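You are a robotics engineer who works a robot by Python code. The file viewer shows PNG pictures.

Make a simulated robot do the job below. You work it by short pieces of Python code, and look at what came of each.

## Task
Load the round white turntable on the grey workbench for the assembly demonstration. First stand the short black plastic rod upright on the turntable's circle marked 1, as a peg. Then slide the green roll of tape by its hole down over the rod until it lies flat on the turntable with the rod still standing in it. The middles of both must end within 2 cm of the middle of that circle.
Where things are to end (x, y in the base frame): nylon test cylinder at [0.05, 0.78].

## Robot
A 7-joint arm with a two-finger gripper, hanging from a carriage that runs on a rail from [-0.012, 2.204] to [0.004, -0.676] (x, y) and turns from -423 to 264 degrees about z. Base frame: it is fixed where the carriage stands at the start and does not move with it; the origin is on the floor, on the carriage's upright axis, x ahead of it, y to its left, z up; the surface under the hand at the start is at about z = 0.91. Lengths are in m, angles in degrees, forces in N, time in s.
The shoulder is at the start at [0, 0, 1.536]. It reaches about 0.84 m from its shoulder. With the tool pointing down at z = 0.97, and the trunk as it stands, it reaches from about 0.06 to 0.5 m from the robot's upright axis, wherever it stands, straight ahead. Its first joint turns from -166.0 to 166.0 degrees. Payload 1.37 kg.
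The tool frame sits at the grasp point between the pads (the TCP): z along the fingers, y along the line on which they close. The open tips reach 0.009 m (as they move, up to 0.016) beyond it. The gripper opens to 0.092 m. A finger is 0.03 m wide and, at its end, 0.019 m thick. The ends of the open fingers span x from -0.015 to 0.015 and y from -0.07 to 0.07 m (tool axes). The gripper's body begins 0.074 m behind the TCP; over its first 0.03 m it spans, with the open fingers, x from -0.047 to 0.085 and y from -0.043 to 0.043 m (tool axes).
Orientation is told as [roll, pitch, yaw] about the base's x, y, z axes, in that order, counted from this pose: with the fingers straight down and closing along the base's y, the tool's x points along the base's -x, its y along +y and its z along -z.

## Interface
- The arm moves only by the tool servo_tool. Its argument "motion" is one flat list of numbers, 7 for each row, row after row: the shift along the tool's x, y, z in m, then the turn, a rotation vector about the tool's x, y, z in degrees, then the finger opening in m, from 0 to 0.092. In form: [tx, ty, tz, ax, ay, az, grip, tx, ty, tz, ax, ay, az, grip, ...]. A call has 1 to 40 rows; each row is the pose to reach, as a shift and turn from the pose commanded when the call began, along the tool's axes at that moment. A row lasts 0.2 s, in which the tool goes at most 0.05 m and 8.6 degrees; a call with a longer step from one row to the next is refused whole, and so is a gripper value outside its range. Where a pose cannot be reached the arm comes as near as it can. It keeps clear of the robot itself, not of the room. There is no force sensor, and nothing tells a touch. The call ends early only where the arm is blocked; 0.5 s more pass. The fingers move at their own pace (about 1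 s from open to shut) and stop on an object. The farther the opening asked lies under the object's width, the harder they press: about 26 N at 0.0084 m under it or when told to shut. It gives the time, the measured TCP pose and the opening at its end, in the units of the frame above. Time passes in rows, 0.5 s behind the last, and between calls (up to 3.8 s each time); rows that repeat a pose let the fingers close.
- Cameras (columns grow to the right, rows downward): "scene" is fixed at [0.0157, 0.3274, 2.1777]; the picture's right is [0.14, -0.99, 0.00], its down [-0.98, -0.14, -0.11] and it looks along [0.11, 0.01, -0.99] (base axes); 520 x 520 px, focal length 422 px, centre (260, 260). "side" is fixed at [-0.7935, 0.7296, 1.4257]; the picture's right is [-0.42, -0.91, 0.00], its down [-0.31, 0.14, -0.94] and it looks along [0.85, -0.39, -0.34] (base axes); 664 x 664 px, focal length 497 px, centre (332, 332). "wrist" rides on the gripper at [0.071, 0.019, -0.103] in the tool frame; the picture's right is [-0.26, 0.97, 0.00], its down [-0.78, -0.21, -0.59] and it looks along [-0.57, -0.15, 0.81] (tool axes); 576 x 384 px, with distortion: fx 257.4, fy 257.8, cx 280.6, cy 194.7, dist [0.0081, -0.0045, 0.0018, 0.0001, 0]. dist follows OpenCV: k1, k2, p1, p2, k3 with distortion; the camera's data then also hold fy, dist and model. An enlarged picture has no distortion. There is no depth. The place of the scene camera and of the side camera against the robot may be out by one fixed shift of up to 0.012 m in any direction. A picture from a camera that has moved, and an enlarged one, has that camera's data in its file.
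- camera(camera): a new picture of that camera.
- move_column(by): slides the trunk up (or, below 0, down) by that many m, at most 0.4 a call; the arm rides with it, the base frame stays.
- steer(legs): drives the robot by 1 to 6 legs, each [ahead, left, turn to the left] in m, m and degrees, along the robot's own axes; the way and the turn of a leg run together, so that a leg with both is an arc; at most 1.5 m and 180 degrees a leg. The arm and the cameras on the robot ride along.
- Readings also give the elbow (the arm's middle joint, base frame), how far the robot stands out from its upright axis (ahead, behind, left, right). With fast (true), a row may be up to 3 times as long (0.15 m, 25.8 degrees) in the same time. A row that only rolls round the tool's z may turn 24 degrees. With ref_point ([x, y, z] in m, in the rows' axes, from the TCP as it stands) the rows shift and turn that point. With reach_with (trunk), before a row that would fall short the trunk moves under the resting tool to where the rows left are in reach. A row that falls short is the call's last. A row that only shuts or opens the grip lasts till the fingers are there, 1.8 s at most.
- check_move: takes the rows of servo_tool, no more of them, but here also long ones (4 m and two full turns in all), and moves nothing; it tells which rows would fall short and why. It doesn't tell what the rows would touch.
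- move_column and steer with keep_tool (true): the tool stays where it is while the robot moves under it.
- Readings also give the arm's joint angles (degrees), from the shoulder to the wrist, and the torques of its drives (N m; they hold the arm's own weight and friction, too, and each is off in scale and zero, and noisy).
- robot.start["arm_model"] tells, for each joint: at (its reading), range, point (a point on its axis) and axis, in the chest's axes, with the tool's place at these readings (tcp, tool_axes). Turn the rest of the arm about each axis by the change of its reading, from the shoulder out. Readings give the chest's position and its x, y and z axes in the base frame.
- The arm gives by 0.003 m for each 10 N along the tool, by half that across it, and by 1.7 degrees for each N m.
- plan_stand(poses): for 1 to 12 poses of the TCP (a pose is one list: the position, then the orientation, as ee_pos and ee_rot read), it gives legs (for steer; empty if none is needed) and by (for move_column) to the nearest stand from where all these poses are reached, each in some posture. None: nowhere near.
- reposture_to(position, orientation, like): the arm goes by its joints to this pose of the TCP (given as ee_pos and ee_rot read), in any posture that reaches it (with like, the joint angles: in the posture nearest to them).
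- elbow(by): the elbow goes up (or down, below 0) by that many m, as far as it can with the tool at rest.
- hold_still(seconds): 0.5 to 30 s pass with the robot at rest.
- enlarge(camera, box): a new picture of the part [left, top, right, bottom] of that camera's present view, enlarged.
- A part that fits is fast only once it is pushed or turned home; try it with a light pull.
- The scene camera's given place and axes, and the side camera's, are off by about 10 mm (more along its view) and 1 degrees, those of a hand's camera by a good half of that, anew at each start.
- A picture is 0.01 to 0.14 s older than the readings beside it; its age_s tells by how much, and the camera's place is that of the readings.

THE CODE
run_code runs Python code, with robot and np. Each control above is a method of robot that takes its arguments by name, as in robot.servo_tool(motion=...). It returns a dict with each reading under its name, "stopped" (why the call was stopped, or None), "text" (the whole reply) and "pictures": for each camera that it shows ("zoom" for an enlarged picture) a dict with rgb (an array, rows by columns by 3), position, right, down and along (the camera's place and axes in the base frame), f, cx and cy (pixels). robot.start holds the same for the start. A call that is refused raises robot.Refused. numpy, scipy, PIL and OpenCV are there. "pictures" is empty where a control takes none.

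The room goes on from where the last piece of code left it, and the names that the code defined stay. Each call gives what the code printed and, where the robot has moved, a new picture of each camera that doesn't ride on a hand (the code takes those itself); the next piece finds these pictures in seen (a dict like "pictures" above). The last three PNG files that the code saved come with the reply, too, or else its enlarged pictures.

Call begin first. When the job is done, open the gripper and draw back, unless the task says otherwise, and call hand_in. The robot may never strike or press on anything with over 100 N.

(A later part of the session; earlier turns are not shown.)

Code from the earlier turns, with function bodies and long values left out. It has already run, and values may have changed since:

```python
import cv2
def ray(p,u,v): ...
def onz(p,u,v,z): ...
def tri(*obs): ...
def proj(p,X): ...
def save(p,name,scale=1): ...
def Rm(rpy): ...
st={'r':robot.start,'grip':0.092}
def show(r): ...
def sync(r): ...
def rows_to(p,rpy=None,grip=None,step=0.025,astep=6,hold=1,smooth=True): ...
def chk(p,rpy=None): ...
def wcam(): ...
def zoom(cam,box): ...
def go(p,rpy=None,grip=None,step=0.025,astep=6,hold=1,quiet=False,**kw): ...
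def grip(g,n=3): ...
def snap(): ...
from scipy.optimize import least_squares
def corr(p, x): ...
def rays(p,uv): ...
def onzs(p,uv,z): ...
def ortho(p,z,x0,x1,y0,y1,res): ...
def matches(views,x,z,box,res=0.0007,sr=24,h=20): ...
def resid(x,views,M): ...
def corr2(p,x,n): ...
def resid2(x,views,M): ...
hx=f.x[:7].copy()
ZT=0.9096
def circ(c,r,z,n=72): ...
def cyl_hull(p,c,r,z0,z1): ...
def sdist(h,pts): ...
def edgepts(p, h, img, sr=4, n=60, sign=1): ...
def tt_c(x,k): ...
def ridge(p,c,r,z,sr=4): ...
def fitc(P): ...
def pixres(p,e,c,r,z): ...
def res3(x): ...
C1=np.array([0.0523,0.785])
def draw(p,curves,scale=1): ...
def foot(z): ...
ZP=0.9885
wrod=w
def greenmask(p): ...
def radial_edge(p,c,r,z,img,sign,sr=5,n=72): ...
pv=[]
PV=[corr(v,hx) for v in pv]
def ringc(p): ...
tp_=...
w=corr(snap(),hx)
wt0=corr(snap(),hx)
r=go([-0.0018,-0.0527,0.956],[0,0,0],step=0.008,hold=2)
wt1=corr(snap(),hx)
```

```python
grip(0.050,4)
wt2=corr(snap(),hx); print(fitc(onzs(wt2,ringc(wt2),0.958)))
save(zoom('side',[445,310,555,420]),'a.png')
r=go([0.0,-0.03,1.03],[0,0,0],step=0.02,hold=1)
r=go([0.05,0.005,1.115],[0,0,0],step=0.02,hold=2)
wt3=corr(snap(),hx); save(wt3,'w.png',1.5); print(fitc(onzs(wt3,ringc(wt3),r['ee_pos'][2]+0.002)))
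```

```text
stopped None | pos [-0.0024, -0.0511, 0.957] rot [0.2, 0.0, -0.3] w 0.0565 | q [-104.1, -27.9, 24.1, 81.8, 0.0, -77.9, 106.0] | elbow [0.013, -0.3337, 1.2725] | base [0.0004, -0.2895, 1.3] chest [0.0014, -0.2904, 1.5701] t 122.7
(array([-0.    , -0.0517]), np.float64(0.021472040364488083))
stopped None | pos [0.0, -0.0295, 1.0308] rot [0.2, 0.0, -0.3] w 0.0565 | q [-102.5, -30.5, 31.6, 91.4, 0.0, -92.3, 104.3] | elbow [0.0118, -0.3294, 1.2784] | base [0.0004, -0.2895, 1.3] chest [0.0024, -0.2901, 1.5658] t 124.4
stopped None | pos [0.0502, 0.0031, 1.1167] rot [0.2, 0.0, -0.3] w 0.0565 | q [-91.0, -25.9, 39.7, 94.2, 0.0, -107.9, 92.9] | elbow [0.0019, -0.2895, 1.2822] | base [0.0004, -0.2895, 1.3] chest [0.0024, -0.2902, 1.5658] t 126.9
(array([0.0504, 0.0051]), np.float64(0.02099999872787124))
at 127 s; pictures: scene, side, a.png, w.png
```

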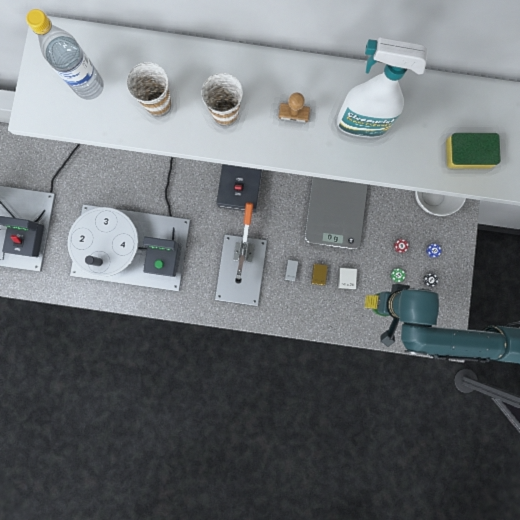

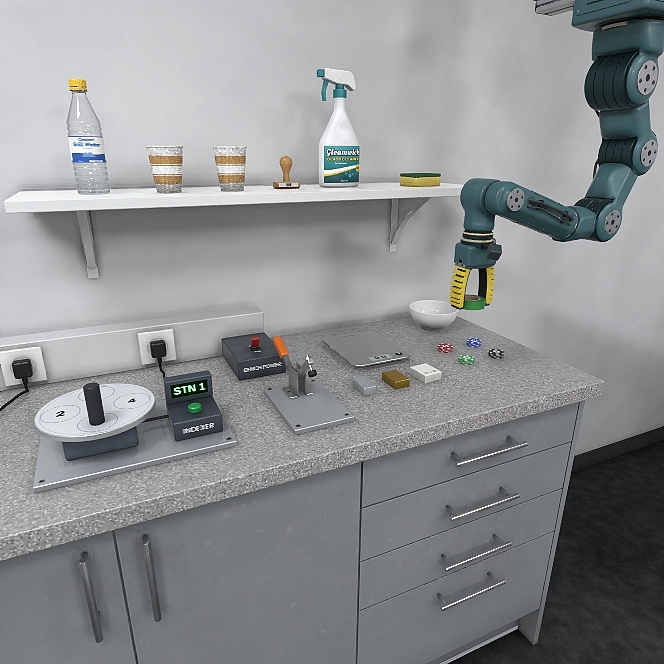

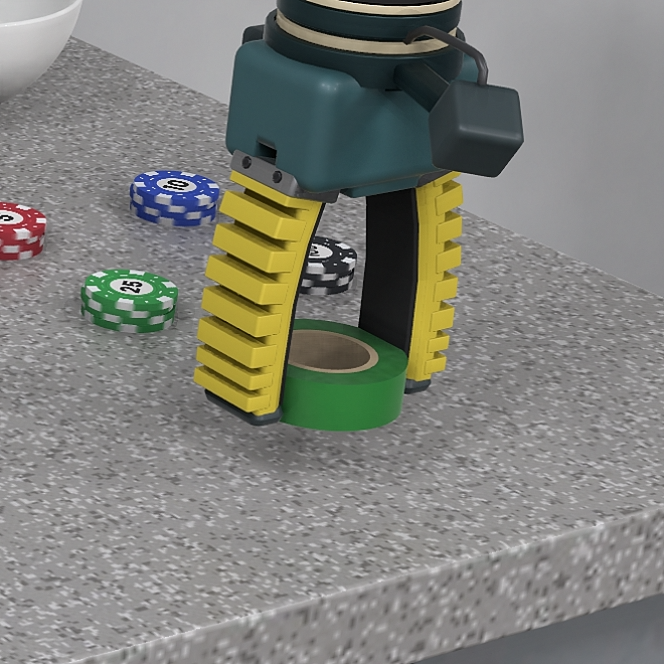

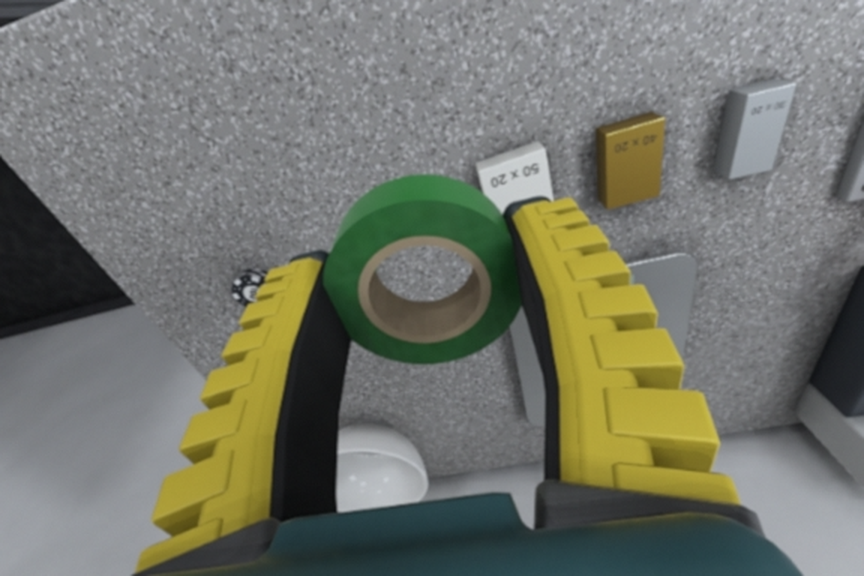

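```python
r=robot.steer(legs=[[0,0.77,0]]); show(r); sync(r)
r=go([0.085,0.785,1.115],[0,0,0],step=0.015,hold=2)
wa=corr(snap(),hx); save(wa,'w.png',1.5)
za=zoom('side',[30,320,160,450]); save(za,'a.png')
```

```text
stopped None | pos [0.0489, 0.8071, 1.1157] rot [0.2, 0.1, -1.2] w 0.0565 | q [-91.0, -25.9, 39.7, 94.2, 0.1, -107.8, 92.9] | elbow [-0.004, 0.5155, 1.2852] | base [-0.0016, 0.5123, 0.9] chest [-0.0026, 0.5137, 1.5653] t 131.2
stopped None | pos [0.0867, 0.7876, 1.1157] rot [-0.2, -0.3, -0.2] w 0.0565 | q [-83.8, -28.2, 39.9, 96.1, -0.3, -107.9, 84.6] | elbow [-0.0038, 0.5088, 1.28] | base [-0.0016, 0.5125, 0.9] chest [-0.0025, 0.514, 1.5653] t 132.7
at 133 s; pictures: scene, side, w.png, a.png
```

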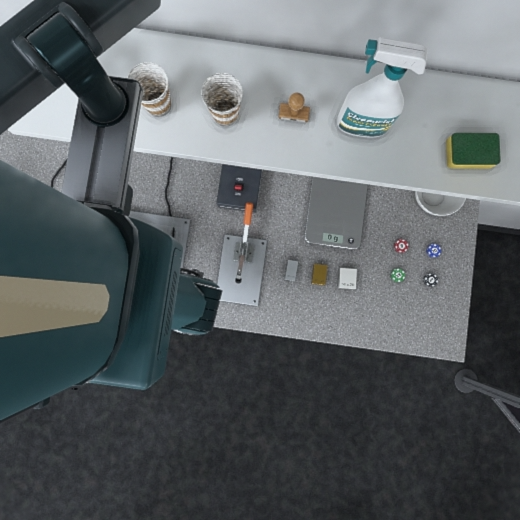

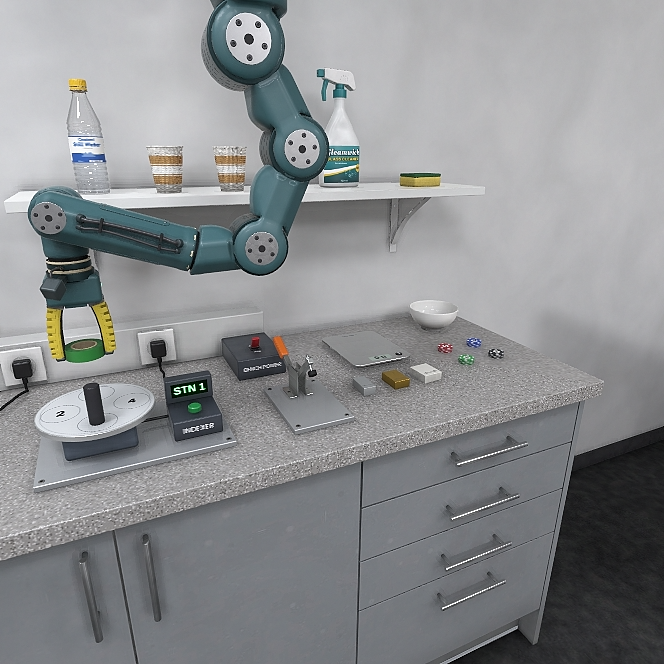

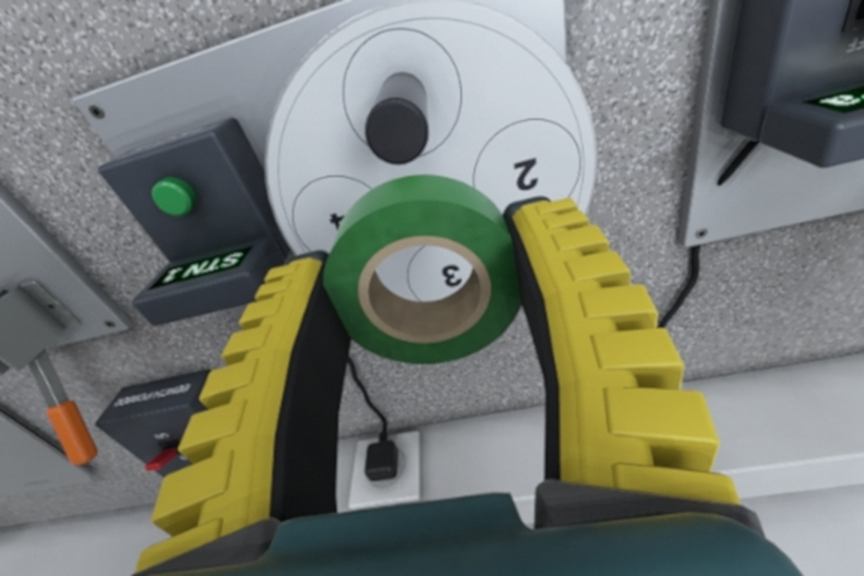

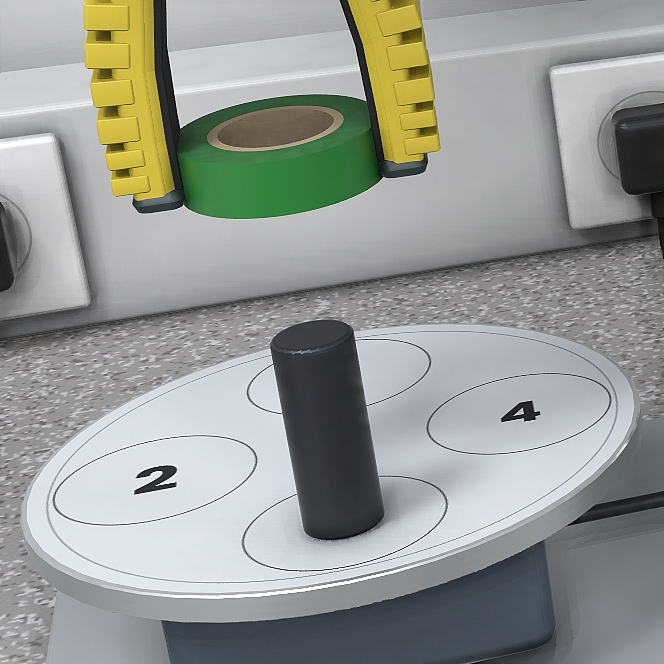

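```python
def rodfit(p,c0,zp=ZP):
    g=np.minimum(cv2.GaussianBlur(p['rgb'].mean(2).astype(np.float32),(0,0),0.6),190)
    c=np.array(c0,float)
    for sr in (6,3,3):
        e=edgepts(p,cyl_hull(p,c,0.012,zp,zp+0.07),g,sr=sr,n=80)
        fn=lambda x:sdist(cyl_hull(p,x,0.012,zp,zp+0.07),e)
        f=least_squares(fn,c,loss='soft_l1',f_scale=0.5,x_scale=0.001,jac=lambda x:np.stack([(fn(x+d)-fn(x-d))/2e-4 for d in np.eye(2)*1e-4],1)); c=f.x
    return c,np.median(np.abs(f.fun))
def circfit(p,c0):
    c=np.array(c0)
    for sr in (7,3):
        e=ridge(p,c,0.0315,ZP,sr); c,rr=fitc(onzs(p,e,ZP))
    return c,rr,len(e)
def tapefit(p):
    # circle (green/cardboard border, r=0.021) in 3D with tilt, in the tool frame
    z=p['tp'][2]+0.002
    c,_=fitc(onzs(p,ringc(p),z))
    e=radial_edge(p,c,0.021,z,p['rgb'][...,1].astype(float)-p['rgb'][...,0],1,sr=4)
    f=least_squares(lambda x:pixres(p,e,x[:2],0.021,x[2]),np.r_[c,z],x_scale=0.001)
    return f.x,f.x-p['tp'],np.std(f.fun)
print('before',rodfit(wrod,C1),circfit(wrod,C1))
c0=onz(wa,397/1.5,131/1.5,ZP+0.07)[:2]; print(c0)
print('now',rodfit(wa,c0),circfit(wa,c0))
for p in (wt0,wt1,wt2,wt3,wa): print(tapefit(p))
r=go([0.085,0.785,1.095],[0,0,0],step=0.01,hold=2)
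wb=corr(snap(),hx); print('now',rodfit(wb,c0),circfit(wb,c0),tapefit(wb))
save(draw(wb,[(circ(rodfit(wb,c0)[0],0.012,ZP+0.07,24),(255,0,0)),(circ(tapefit(wb)[0],0.0175,tapefit(wb)[0][2],24),(255,0,0)),(circ(tapefit(wb)[0],0.0175,tapefit(wb)[0][2]-0.019,24),(0,0,255)),(circ(tapefit(wb)[0],0.032,tapefit(wb)[0][2]-0.019,36),(0,0,255))],3)[0:800,500:1200],'w.png')
```

```text
before (array([0.0525, 0.7858]), np.float64(0.23154257224684777)) (array([0.0532, 0.7852]), np.float64(0.031362612843758235), 57)
[0.0511 0.7849]
now (array([0.0516, 0.7844]), np.float64(0.2694646048053095)) (array([0.0522, 0.7837]), np.float64(0.03133914675645288), 56)
(array([-0.0019, -0.0526,  0.9291]), array([0.0002, 0.0002, 0.0022]), np.float64(0.36439592084870903))
(array([-0.0014, -0.0514,  0.9589]), array([ 0.001 , -0.0004,  0.0024]), np.float64(0.3477086483529447))
(array([-0.0013, -0.0515,  0.9594]), array([ 0.0011, -0.0004,  0.0024]), np.float64(0.33877740270944146))
(array([0.0508, 0.0049, 1.1177]), array([0.0006, 0.0018, 0.001 ]), np.float64(0.35138380484424137))
(array([0.0866, 0.7856, 1.1183]), array([-0.0001, -0.002 ,  0.0026]), np.float64(0.3353551663895464))
stopped None | pos [0.0854, 0.7844, 1.0947] rot [-0.2, -0.3, -0.2] w 0.0565 | q [-83.9, -28.3, 38.0, 94.5, -0.3, -104.2, 84.6] | elbow [-0.0035, 0.502, 1.2823] | base [-0.0016, 0.5125, 0.9] chest [-0.0025, 0.514, 1.5653] t 134.2
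now (array([0.0517, 0.785 ]), np.float64(0.2731436458358614)) (array([0.0526, 0.7844]), np.float64(0.03127503309884397), 55) (array([0.0864, 0.7836, 1.0971]), array([ 0.001 , -0.0008,  0.0024]), np.float64(0.3412809341557039))
at 134 s; pictures: scene, side, w.png
```

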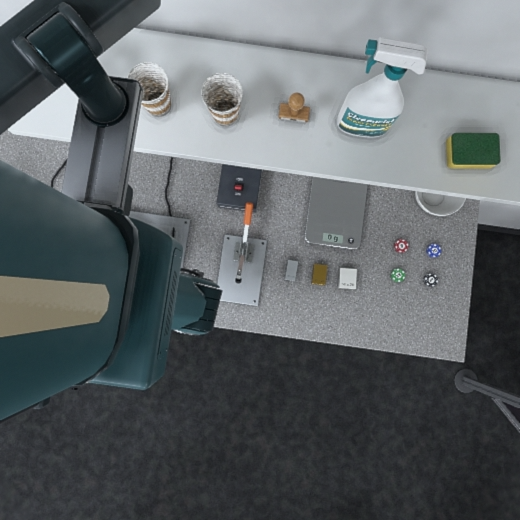

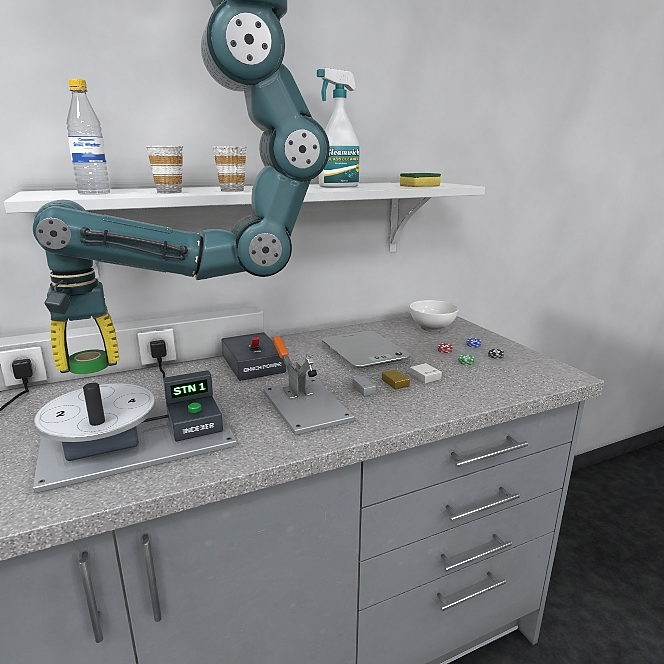

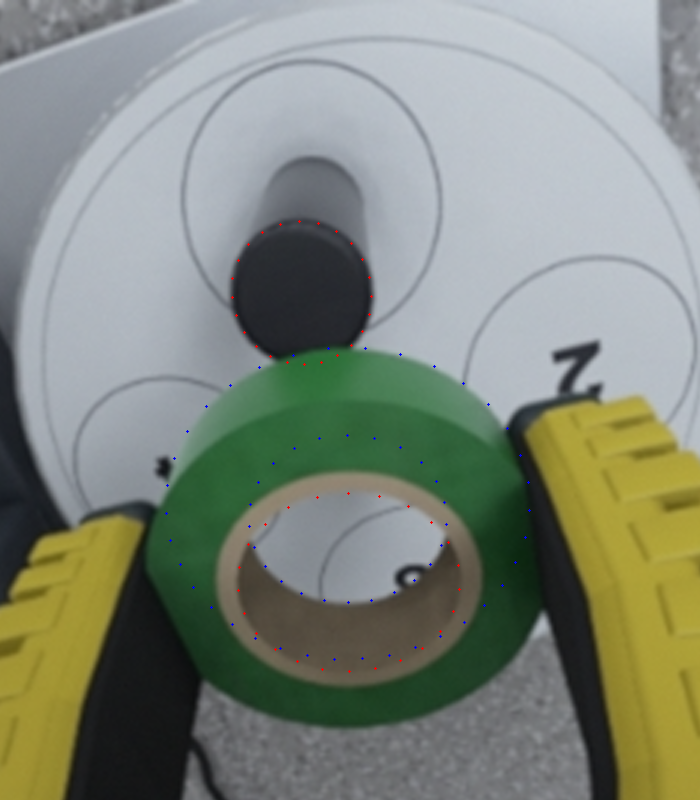

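```python
RC=np.array([0.0517,0.7848])
r=go([0.0505,0.7852,1.092],[0,0,0],step=0.008,hold=1)
r=go([0.0505,0.7852,1.081],[0,0,0],step=0.004,hold=2)
def look():
    w=corr(snap(),hx); T=tapefit(w)[0]
    cf=circfit(w,RC)
    print('tape',T,'circle',cf,'rod from circle',cf[0]+[-0.0007,0.0006])
    save(draw(w,[(circ(RC,0.012,ZP+0.07,24),(255,0,0)),(circ(T,0.0175,T[2]-0.019,24),(0,0,255)),(circ(RC+[0.0007,-0.0006],0.0313,ZP,36),(255,0,0))],3)[150:850,500:1200],'w.png')
    z=zoom('side',[45,335,155,445]); save(z,'a.png'); return w,z
w,z=look()
```

```text
stopped None | pos [0.0503, 0.786, 1.0931] rot [-0.3, 0.1, -0.3] w 0.0565 | q [-90.9, -29.8, 37.9, 95.6, 0.1, -103.9, 91.8] | elbow [-0.0027, 0.4946, 1.2834] | base [-0.0016, 0.5125, 0.9] chest [-0.0025, 0.514, 1.5653] t 135.9
stopped None | pos [0.0498, 0.7857, 1.0817] rot [-0.3, 0.1, -0.3] w 0.0565 | q [-90.8, -29.5, 36.9, 94.4, 0.1, -102.0, 91.7] | elbow [0.0001, 0.4922, 1.2774] | base [-0.0016, 0.5125, 0.9] chest [-0.0025, 0.514, 1.5653] t 137.4
tape [0.0521 0.7853 1.0853] circle (array([0.0539, 0.7847]), np.float64(0.03154692753319754), 37) rod from circle [0.0532 0.7853]
at 137 s; pictures: scene, side, w.png, a.png
```

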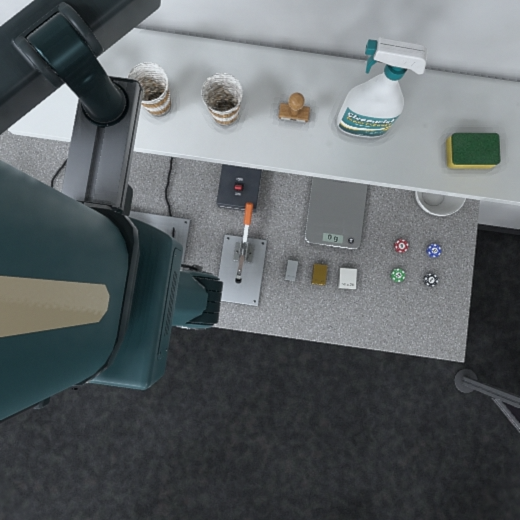

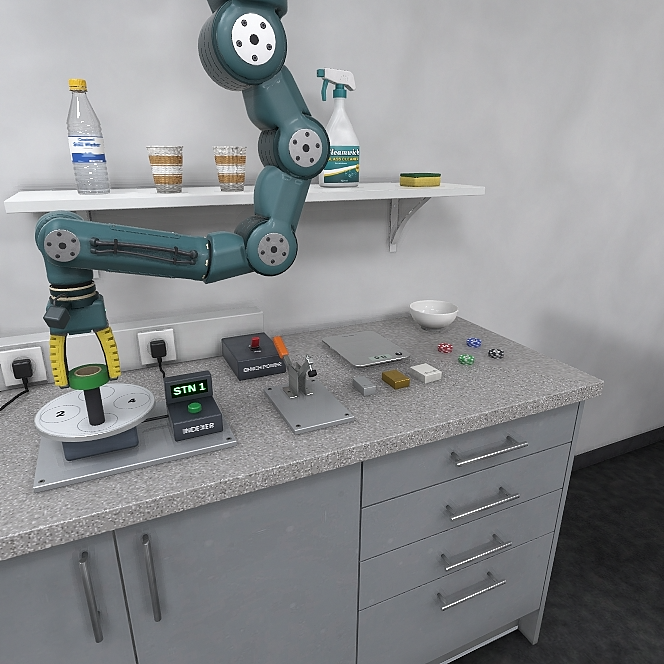

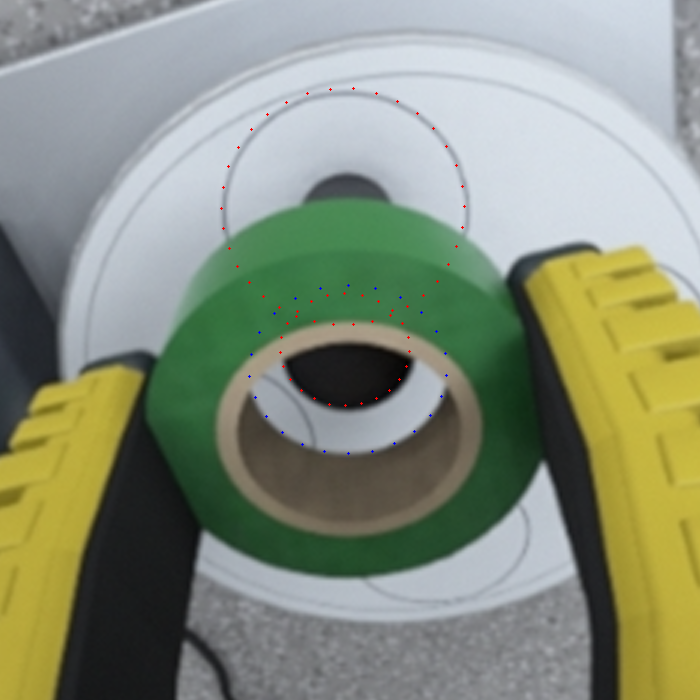

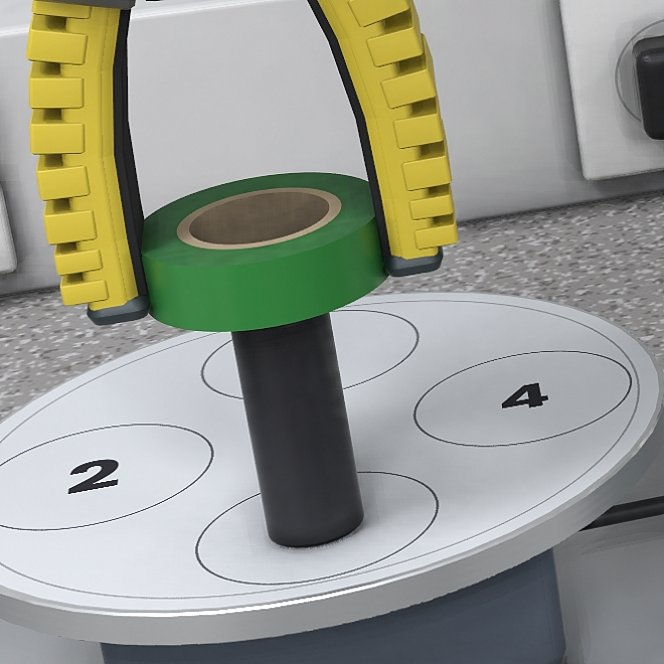

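```python
r=go([0.0512,0.785,1.068],[0,0,0],step=0.003,hold=1); print(r['joint torques'])
r=go([0.0512,0.785,1.053],[0,0,0],step=0.003,hold=2); print(r['joint torques'])
w=corr(snap(),hx); T=tapefit(w)[0]; print(T)
save(draw(w,[(circ(RC,0.012,ZP+0.07,24),(255,0,0)),(circ(T,0.012,ZP+0.07,24),(0,255,255))],3)[150:850,500:1200],'w.png')
save(zoom('side',[45,335,155,445]),'a.png')
```

```text
stopped None | pos [0.0513, 0.7868, 1.0686] rot [-0.3, 0.1, -0.3] w 0.0565 | q [-90.7, -28.7, 35.6, 92.6, 0.1, -99.7, 91.6] | elbow [-0.0026, 0.494, 1.2766] | base [-0.0016, 0.5125, 0.9] chest [-0.0025, 0.514, 1.5653] t 139.1
[0.37, 3.95, 13.44, 5.62, -1.27, 0.09, -0.02]
stopped None | pos [0.0511, 0.7845, 1.0541] rot [-0.2, 0.1, -0.3] w 0.0565 | q [-90.7, -28.4, 34.2, 91.2, 0.1, -97.1, 91.5] | elbow [-0.0032, 0.4927, 1.2793] | base [-0.0016, 0.5125, 0.9] chest [-0.0025, 0.514, 1.5653] t 141.2
[0.03, 4.1, 13.47, 5.36, -1.29, -0.03, 0.01]
[0.0533 0.7846 1.0574]
at 141 s; pictures: scene, side, w.png, a.png
```

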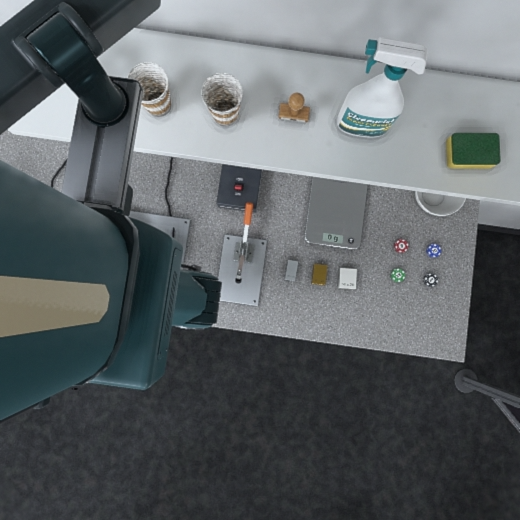

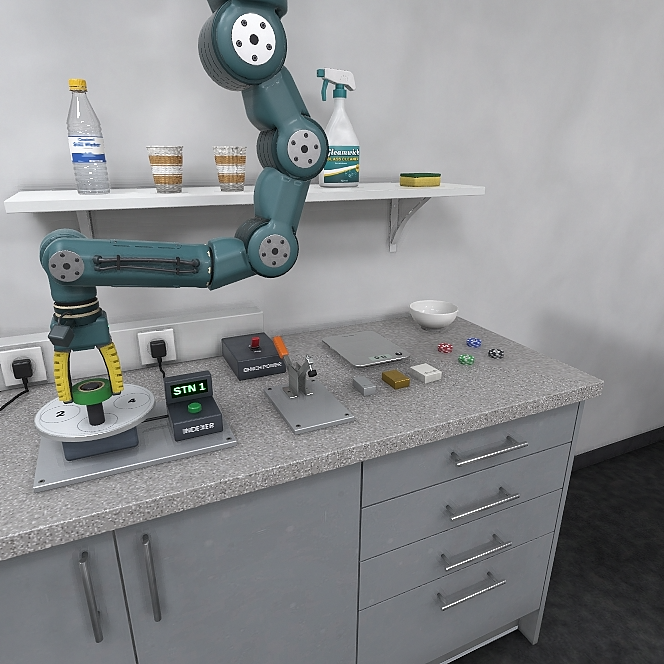

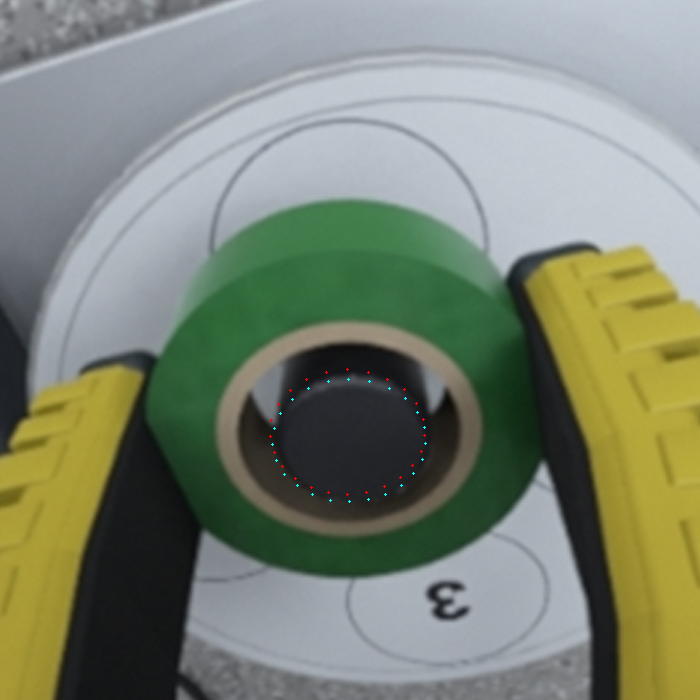

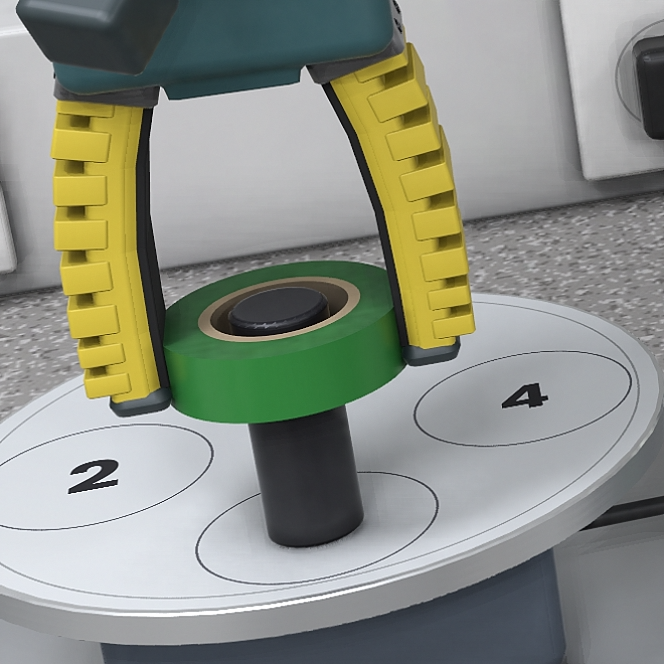

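```python
r=go([0.0512,0.785,1.009],[0,0,0],step=0.004,hold=2); print(r['joint torques'])
save(wcam(),'w.png',1.5)
save(zoom('side',[45,335,155,445]),'a.png')
```

```text
stopped None | pos [0.0517, 0.7858, 1.0085] rot [-0.3, 0.1, -0.3] w 0.0565 | q [-90.5, -25.3, 29.7, 84.5, 0.1, -89.1, 91.4] | elbow [-0.0021, 0.4928, 1.2709] | base [-0.0016, 0.5125, 0.9] chest [-0.0025, 0.514, 1.5653] t 144.5
[0.14, 3.98, 13.19, 5.27, -1.26, 0.0, 0.01]
at 145 s; pictures: scene, side, w.png, a.png
```

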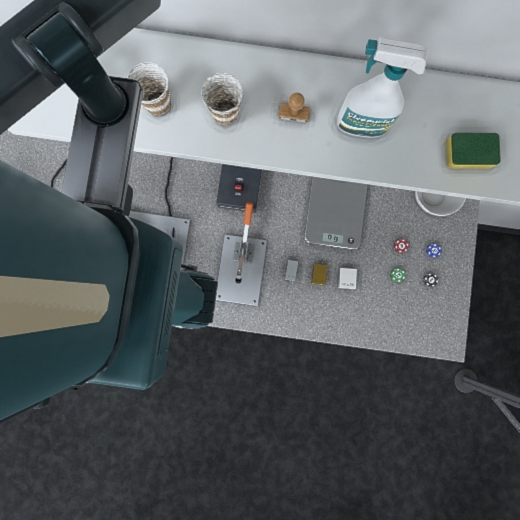

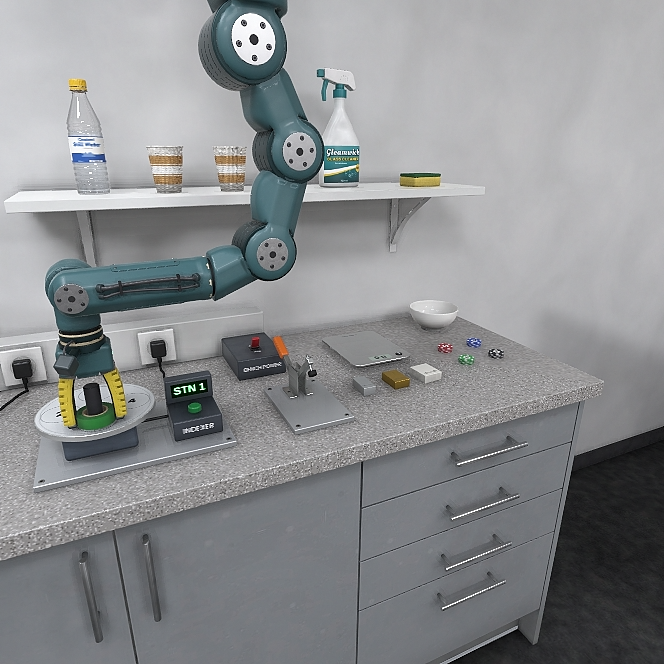

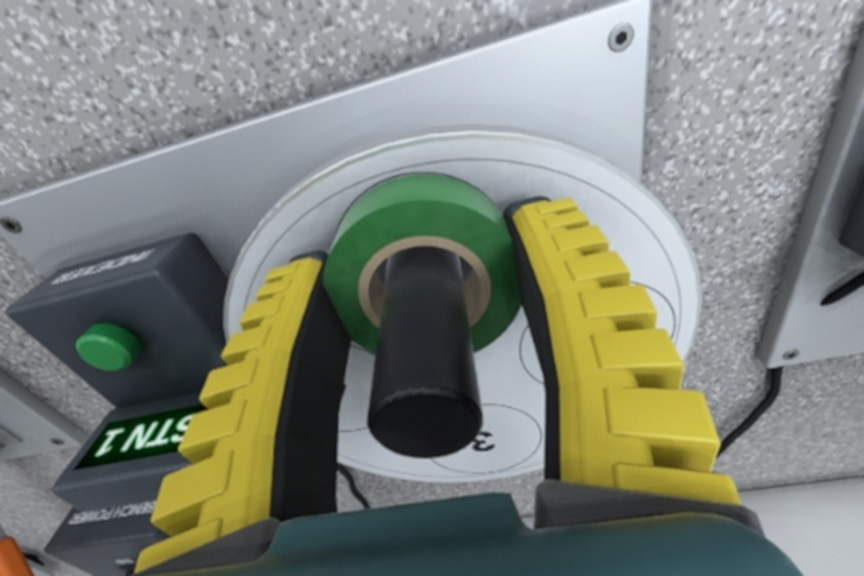

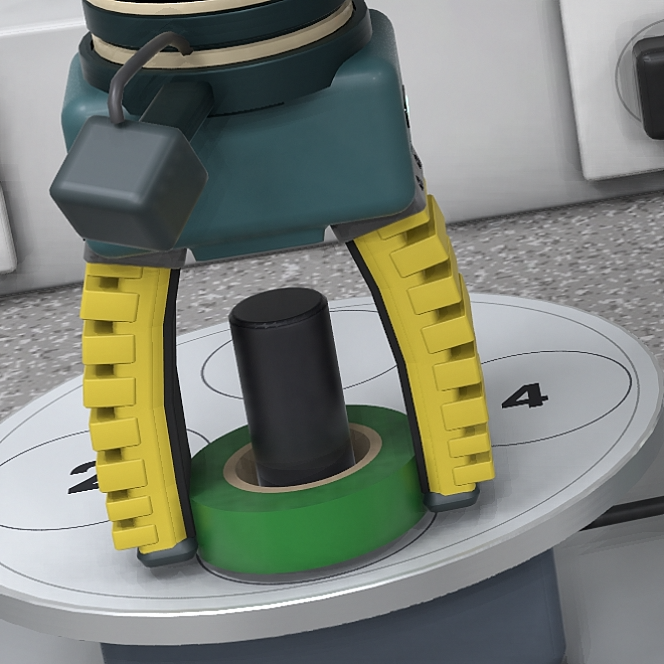

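```python
q0=np.array(r['joint torques']); ims=[]
for z in (1.007,1.006,1.005,1.004):
    r=go([0.0512,0.785,z],[0,0,0],step=0.003,hold=2); print(r['joint torques'])
    ims.append(zoom('side',[45,335,155,445])['rgb'][380:620,110:510])
    if q0[2]-r['joint torques'][2]>0.5: print('contact'); break
save(np.vstack(ims),'m.png',1.5)
```

```text
stopped None | pos [0.0533, 0.7862, 1.007] rot [-0.3, 0.1, -0.3] w 0.0565 | q [-90.5, -25.2, 29.6, 84.4, 0.1, -88.9, 91.4] | elbow [-0.0018, 0.4952, 1.2709] | base [-0.0016, 0.5125, 0.9] chest [-0.0025, 0.514, 1.5653] t 145.2
[0.29, 4.22, 13.05, 5.46, -1.28, 0.03, -0.03]
stopped None | pos [0.0512, 0.7848, 1.0054] rot [-0.3, 0.1, -0.3] w 0.0565 | q [-90.5, -25.1, 29.4, 84.1, 0.1, -88.5, 91.4] | elbow [-0.0018, 0.4952, 1.2709] | base [-0.0016, 0.5125, 0.9] chest [-0.0025, 0.514, 1.5653] t 145.9
[0.23, 4.08, 12.92, 5.33, -1.27, 0.02, -0.01]
stopped None | pos [0.053, 0.785, 1.0046] rot [-0.2, 0.1, -0.3] w 0.0565 | q [-90.5, -25.0, 29.3, 84.0, 0.1, -88.3, 91.4] | elbow [-0.0018, 0.4952, 1.2709] | base [-0.0016, 0.5125, 0.9] chest [-0.0025, 0.514, 1.5653] t 146.6
[0.32, 3.89, 12.54, 4.92, -1.23, 0.03, 0.0]
contact
at 147 s; pictures: scene, side, m.png
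```

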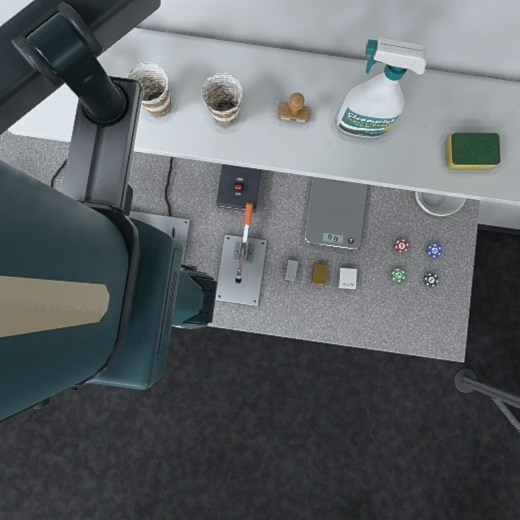

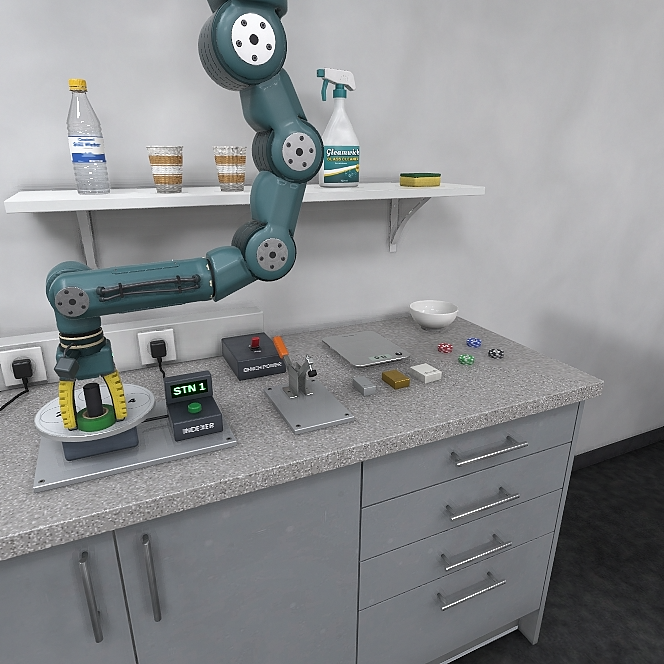

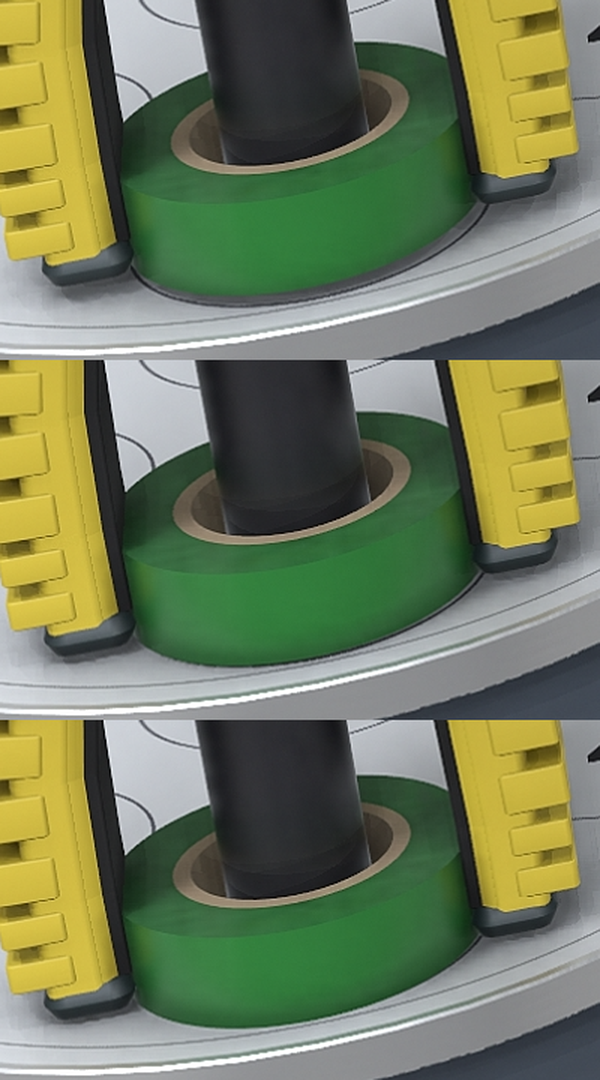

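```python
r=robot.servo_tool(motion=[x for g in (0.056,0.060,0.066,0.074,0.085,0.085) for x in (0,0,0,0,0,0,g)]); st['grip']=0.085; st['r']=r; show(r)
r=go([0.0512,0.785,1.115],[0,0,0],step=0.012,hold=2)
grip(0.092)
wf=corr(snap(),hx); save(wf,'w.png',1.5)
save(zoom('side',[45,335,155,445]),'a.png')
```

```text
stopped None | pos [0.053, 0.7848, 1.0045] rot [-0.2, 0.1, -0.3] w 0.0855 | q [-90.5, -25.1, 29.3, 84.0, 0.1, -88.3, 91.4] | elbow [-0.0018, 0.4952, 1.2709] | base [-0.0016, 0.5125, 0.9] chest [-0.0025, 0.514, 1.5653] t 149.0
stopped None | pos [0.0518, 0.7865, 1.1167] rot [0.0, 0.2, -0.2] w 0.0855 | q [-90.6, -30.5, 40.6, 97.8, 0.1, -107.9, 91.5] | elbow [-0.0012, 0.4967, 1.2848] | base [-0.0016, 0.5125, 0.9] chest [-0.0025, 0.514, 1.5653] t 151.9
stopped None | pos [0.0518, 0.7865, 1.1167] rot [-0.1, 0.2, -0.2] w 0.0916 | q [-90.6, -30.5, 40.6, 97.7, 0.1, -107.9, 91.5] | elbow [-0.0012, 0.4967, 1.2848] | base [-0.0016, 0.5125, 0.9] chest [-0.0025, 0.514, 1.5653] t 152.9
at 153 s; pictures: scene, side, w.png, a.png
```

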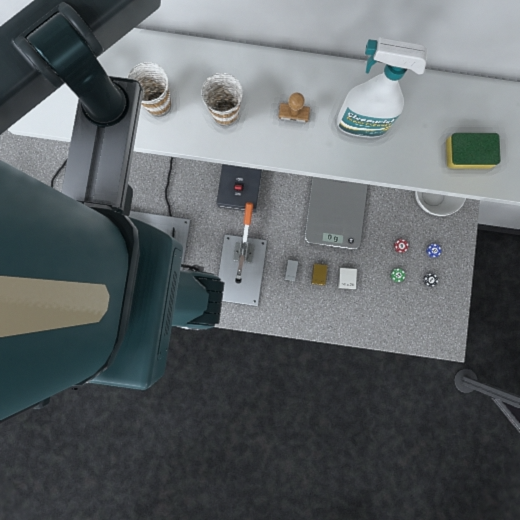

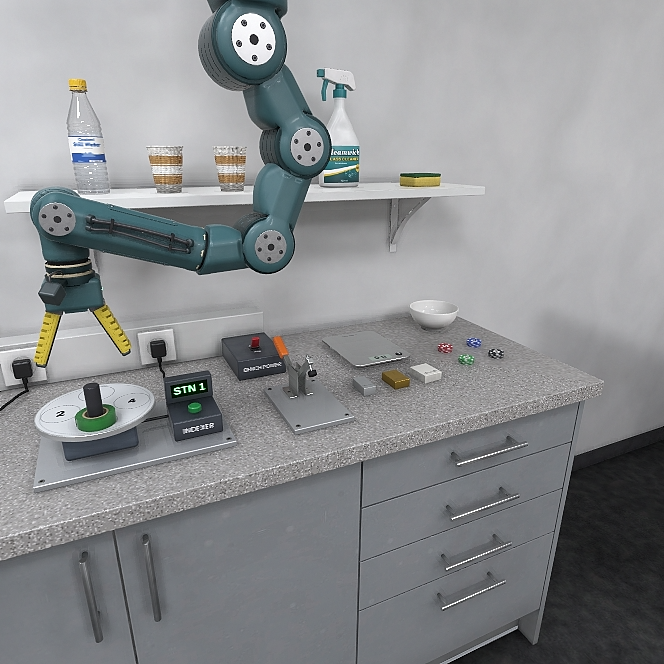

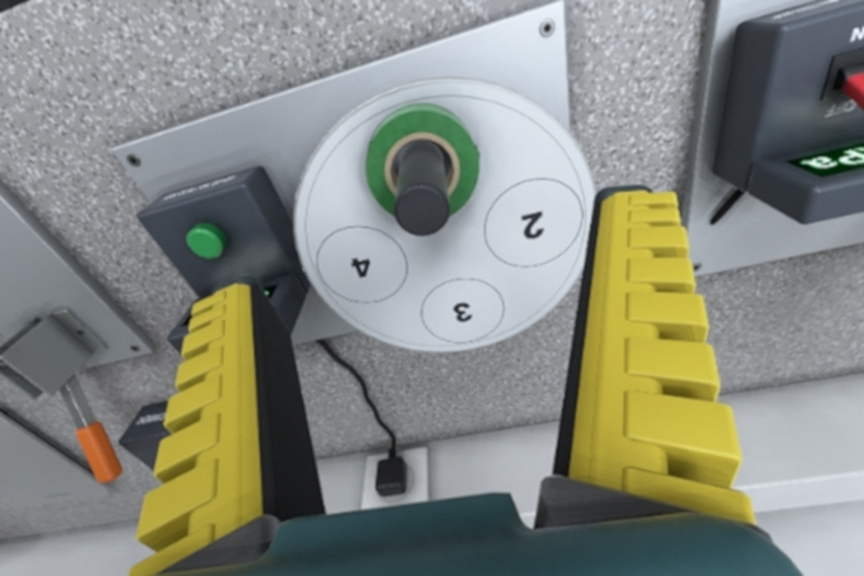

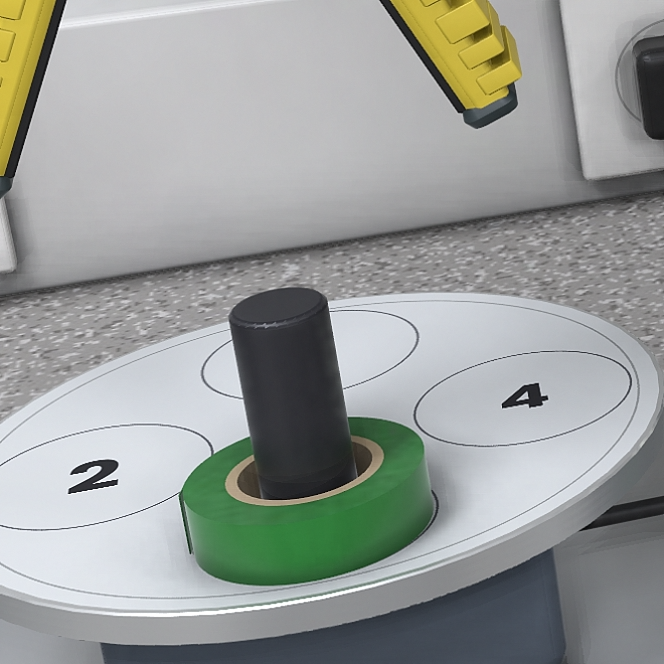

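```python
e=radial_edge(wf,RC,0.021,ZP+0.019,wf['rgb'][...,1].astype(float)-wf['rgb'][...,0],1,sr=4)
e=e[e[:,1]<120]
print('tape',fitc(onzs(wf,e,ZP+0.019)),'rod top',onz(wf,422/1.5,209/1.5,ZP+0.07),'circle 1',C1)
r=robot.steer(legs=[[0,-0.9,0]]); show(r); sync(r)
r=robot.hold_still(seconds=3)
save(zoom('scene',[50,180,200,330]),'a.png')
save(zoom('side',[20,340,240,500]),'b.png')
now=robot.camera(camera='scene')['pictures']['scene']
save(np.hstack([robot.start['pictures']['scene']['rgb'],now['rgb']])[:380],'m.png',1.4)
```

```text
tape (array([0.0513, 0.7862]), np.float64(0.02066640521873808)) rod top [0.0505 0.7864 1.0585] circle 1 [0.0523 0.785 ]
stopped None | pos [0.0619, -0.1382, 1.1162] rot [0.0, 0.1, -1.5] w 0.0916 | q [-90.6, -30.5, 40.6, 97.8, 0.1, -107.9, 91.5] | elbow [0.0058, -0.4261, 1.2822] | base [0.0006, -0.4052, -0.6] chest [0.002, -0.4083, 1.5659] t 157.8
at 161 s; pictures: scene, side, a.png, b.png, m.png
```

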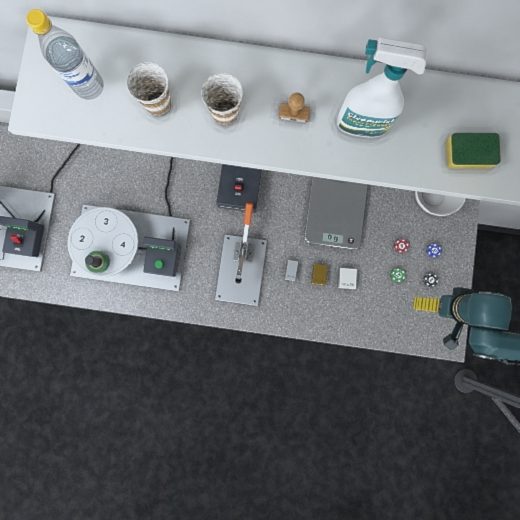

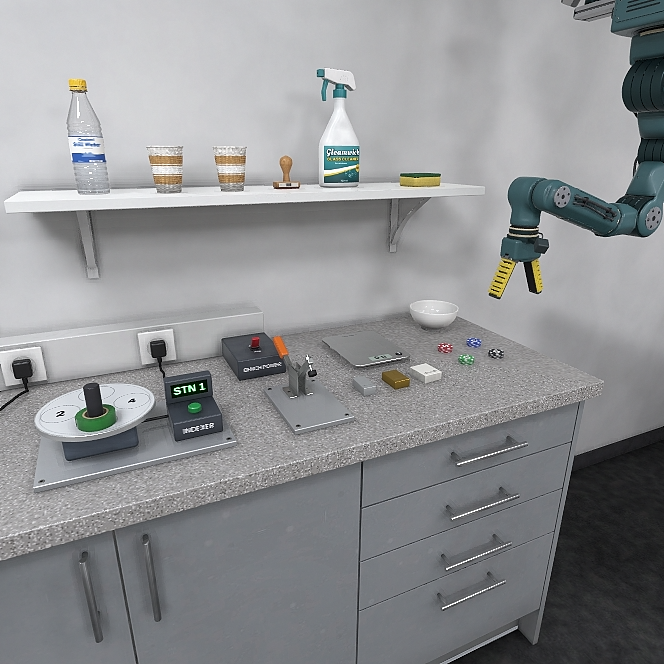

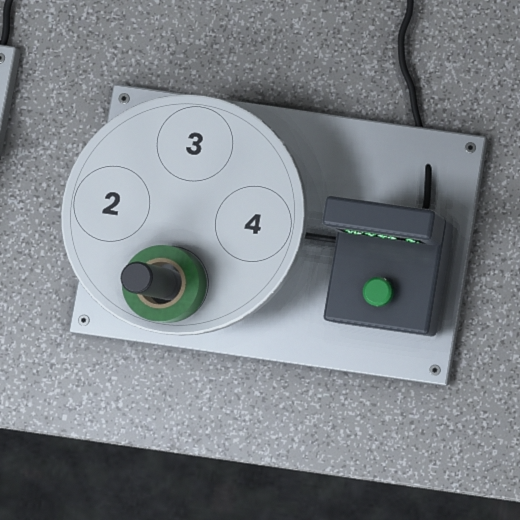

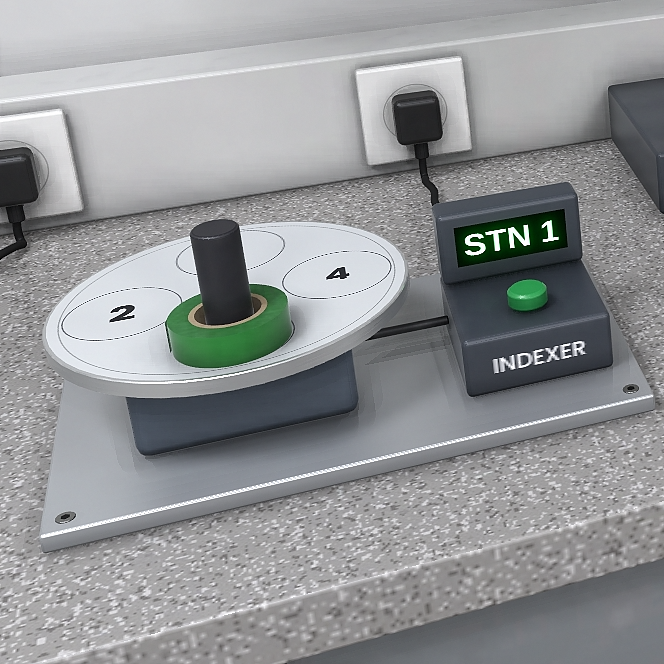

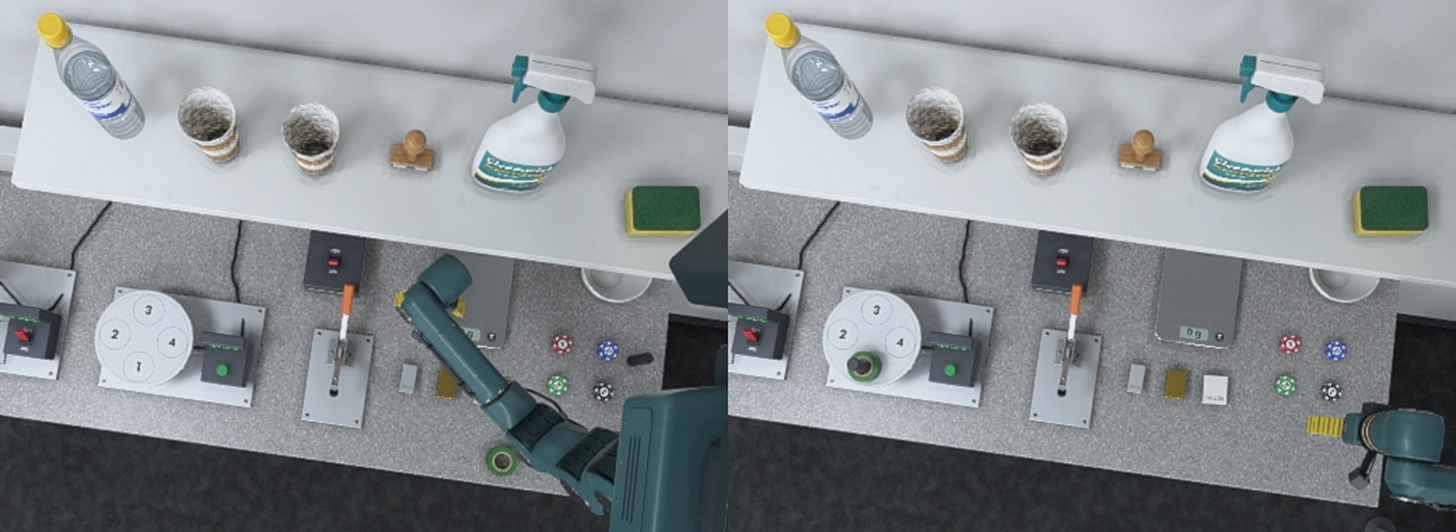

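Request:
hand_in()

```text
Handed in.
```

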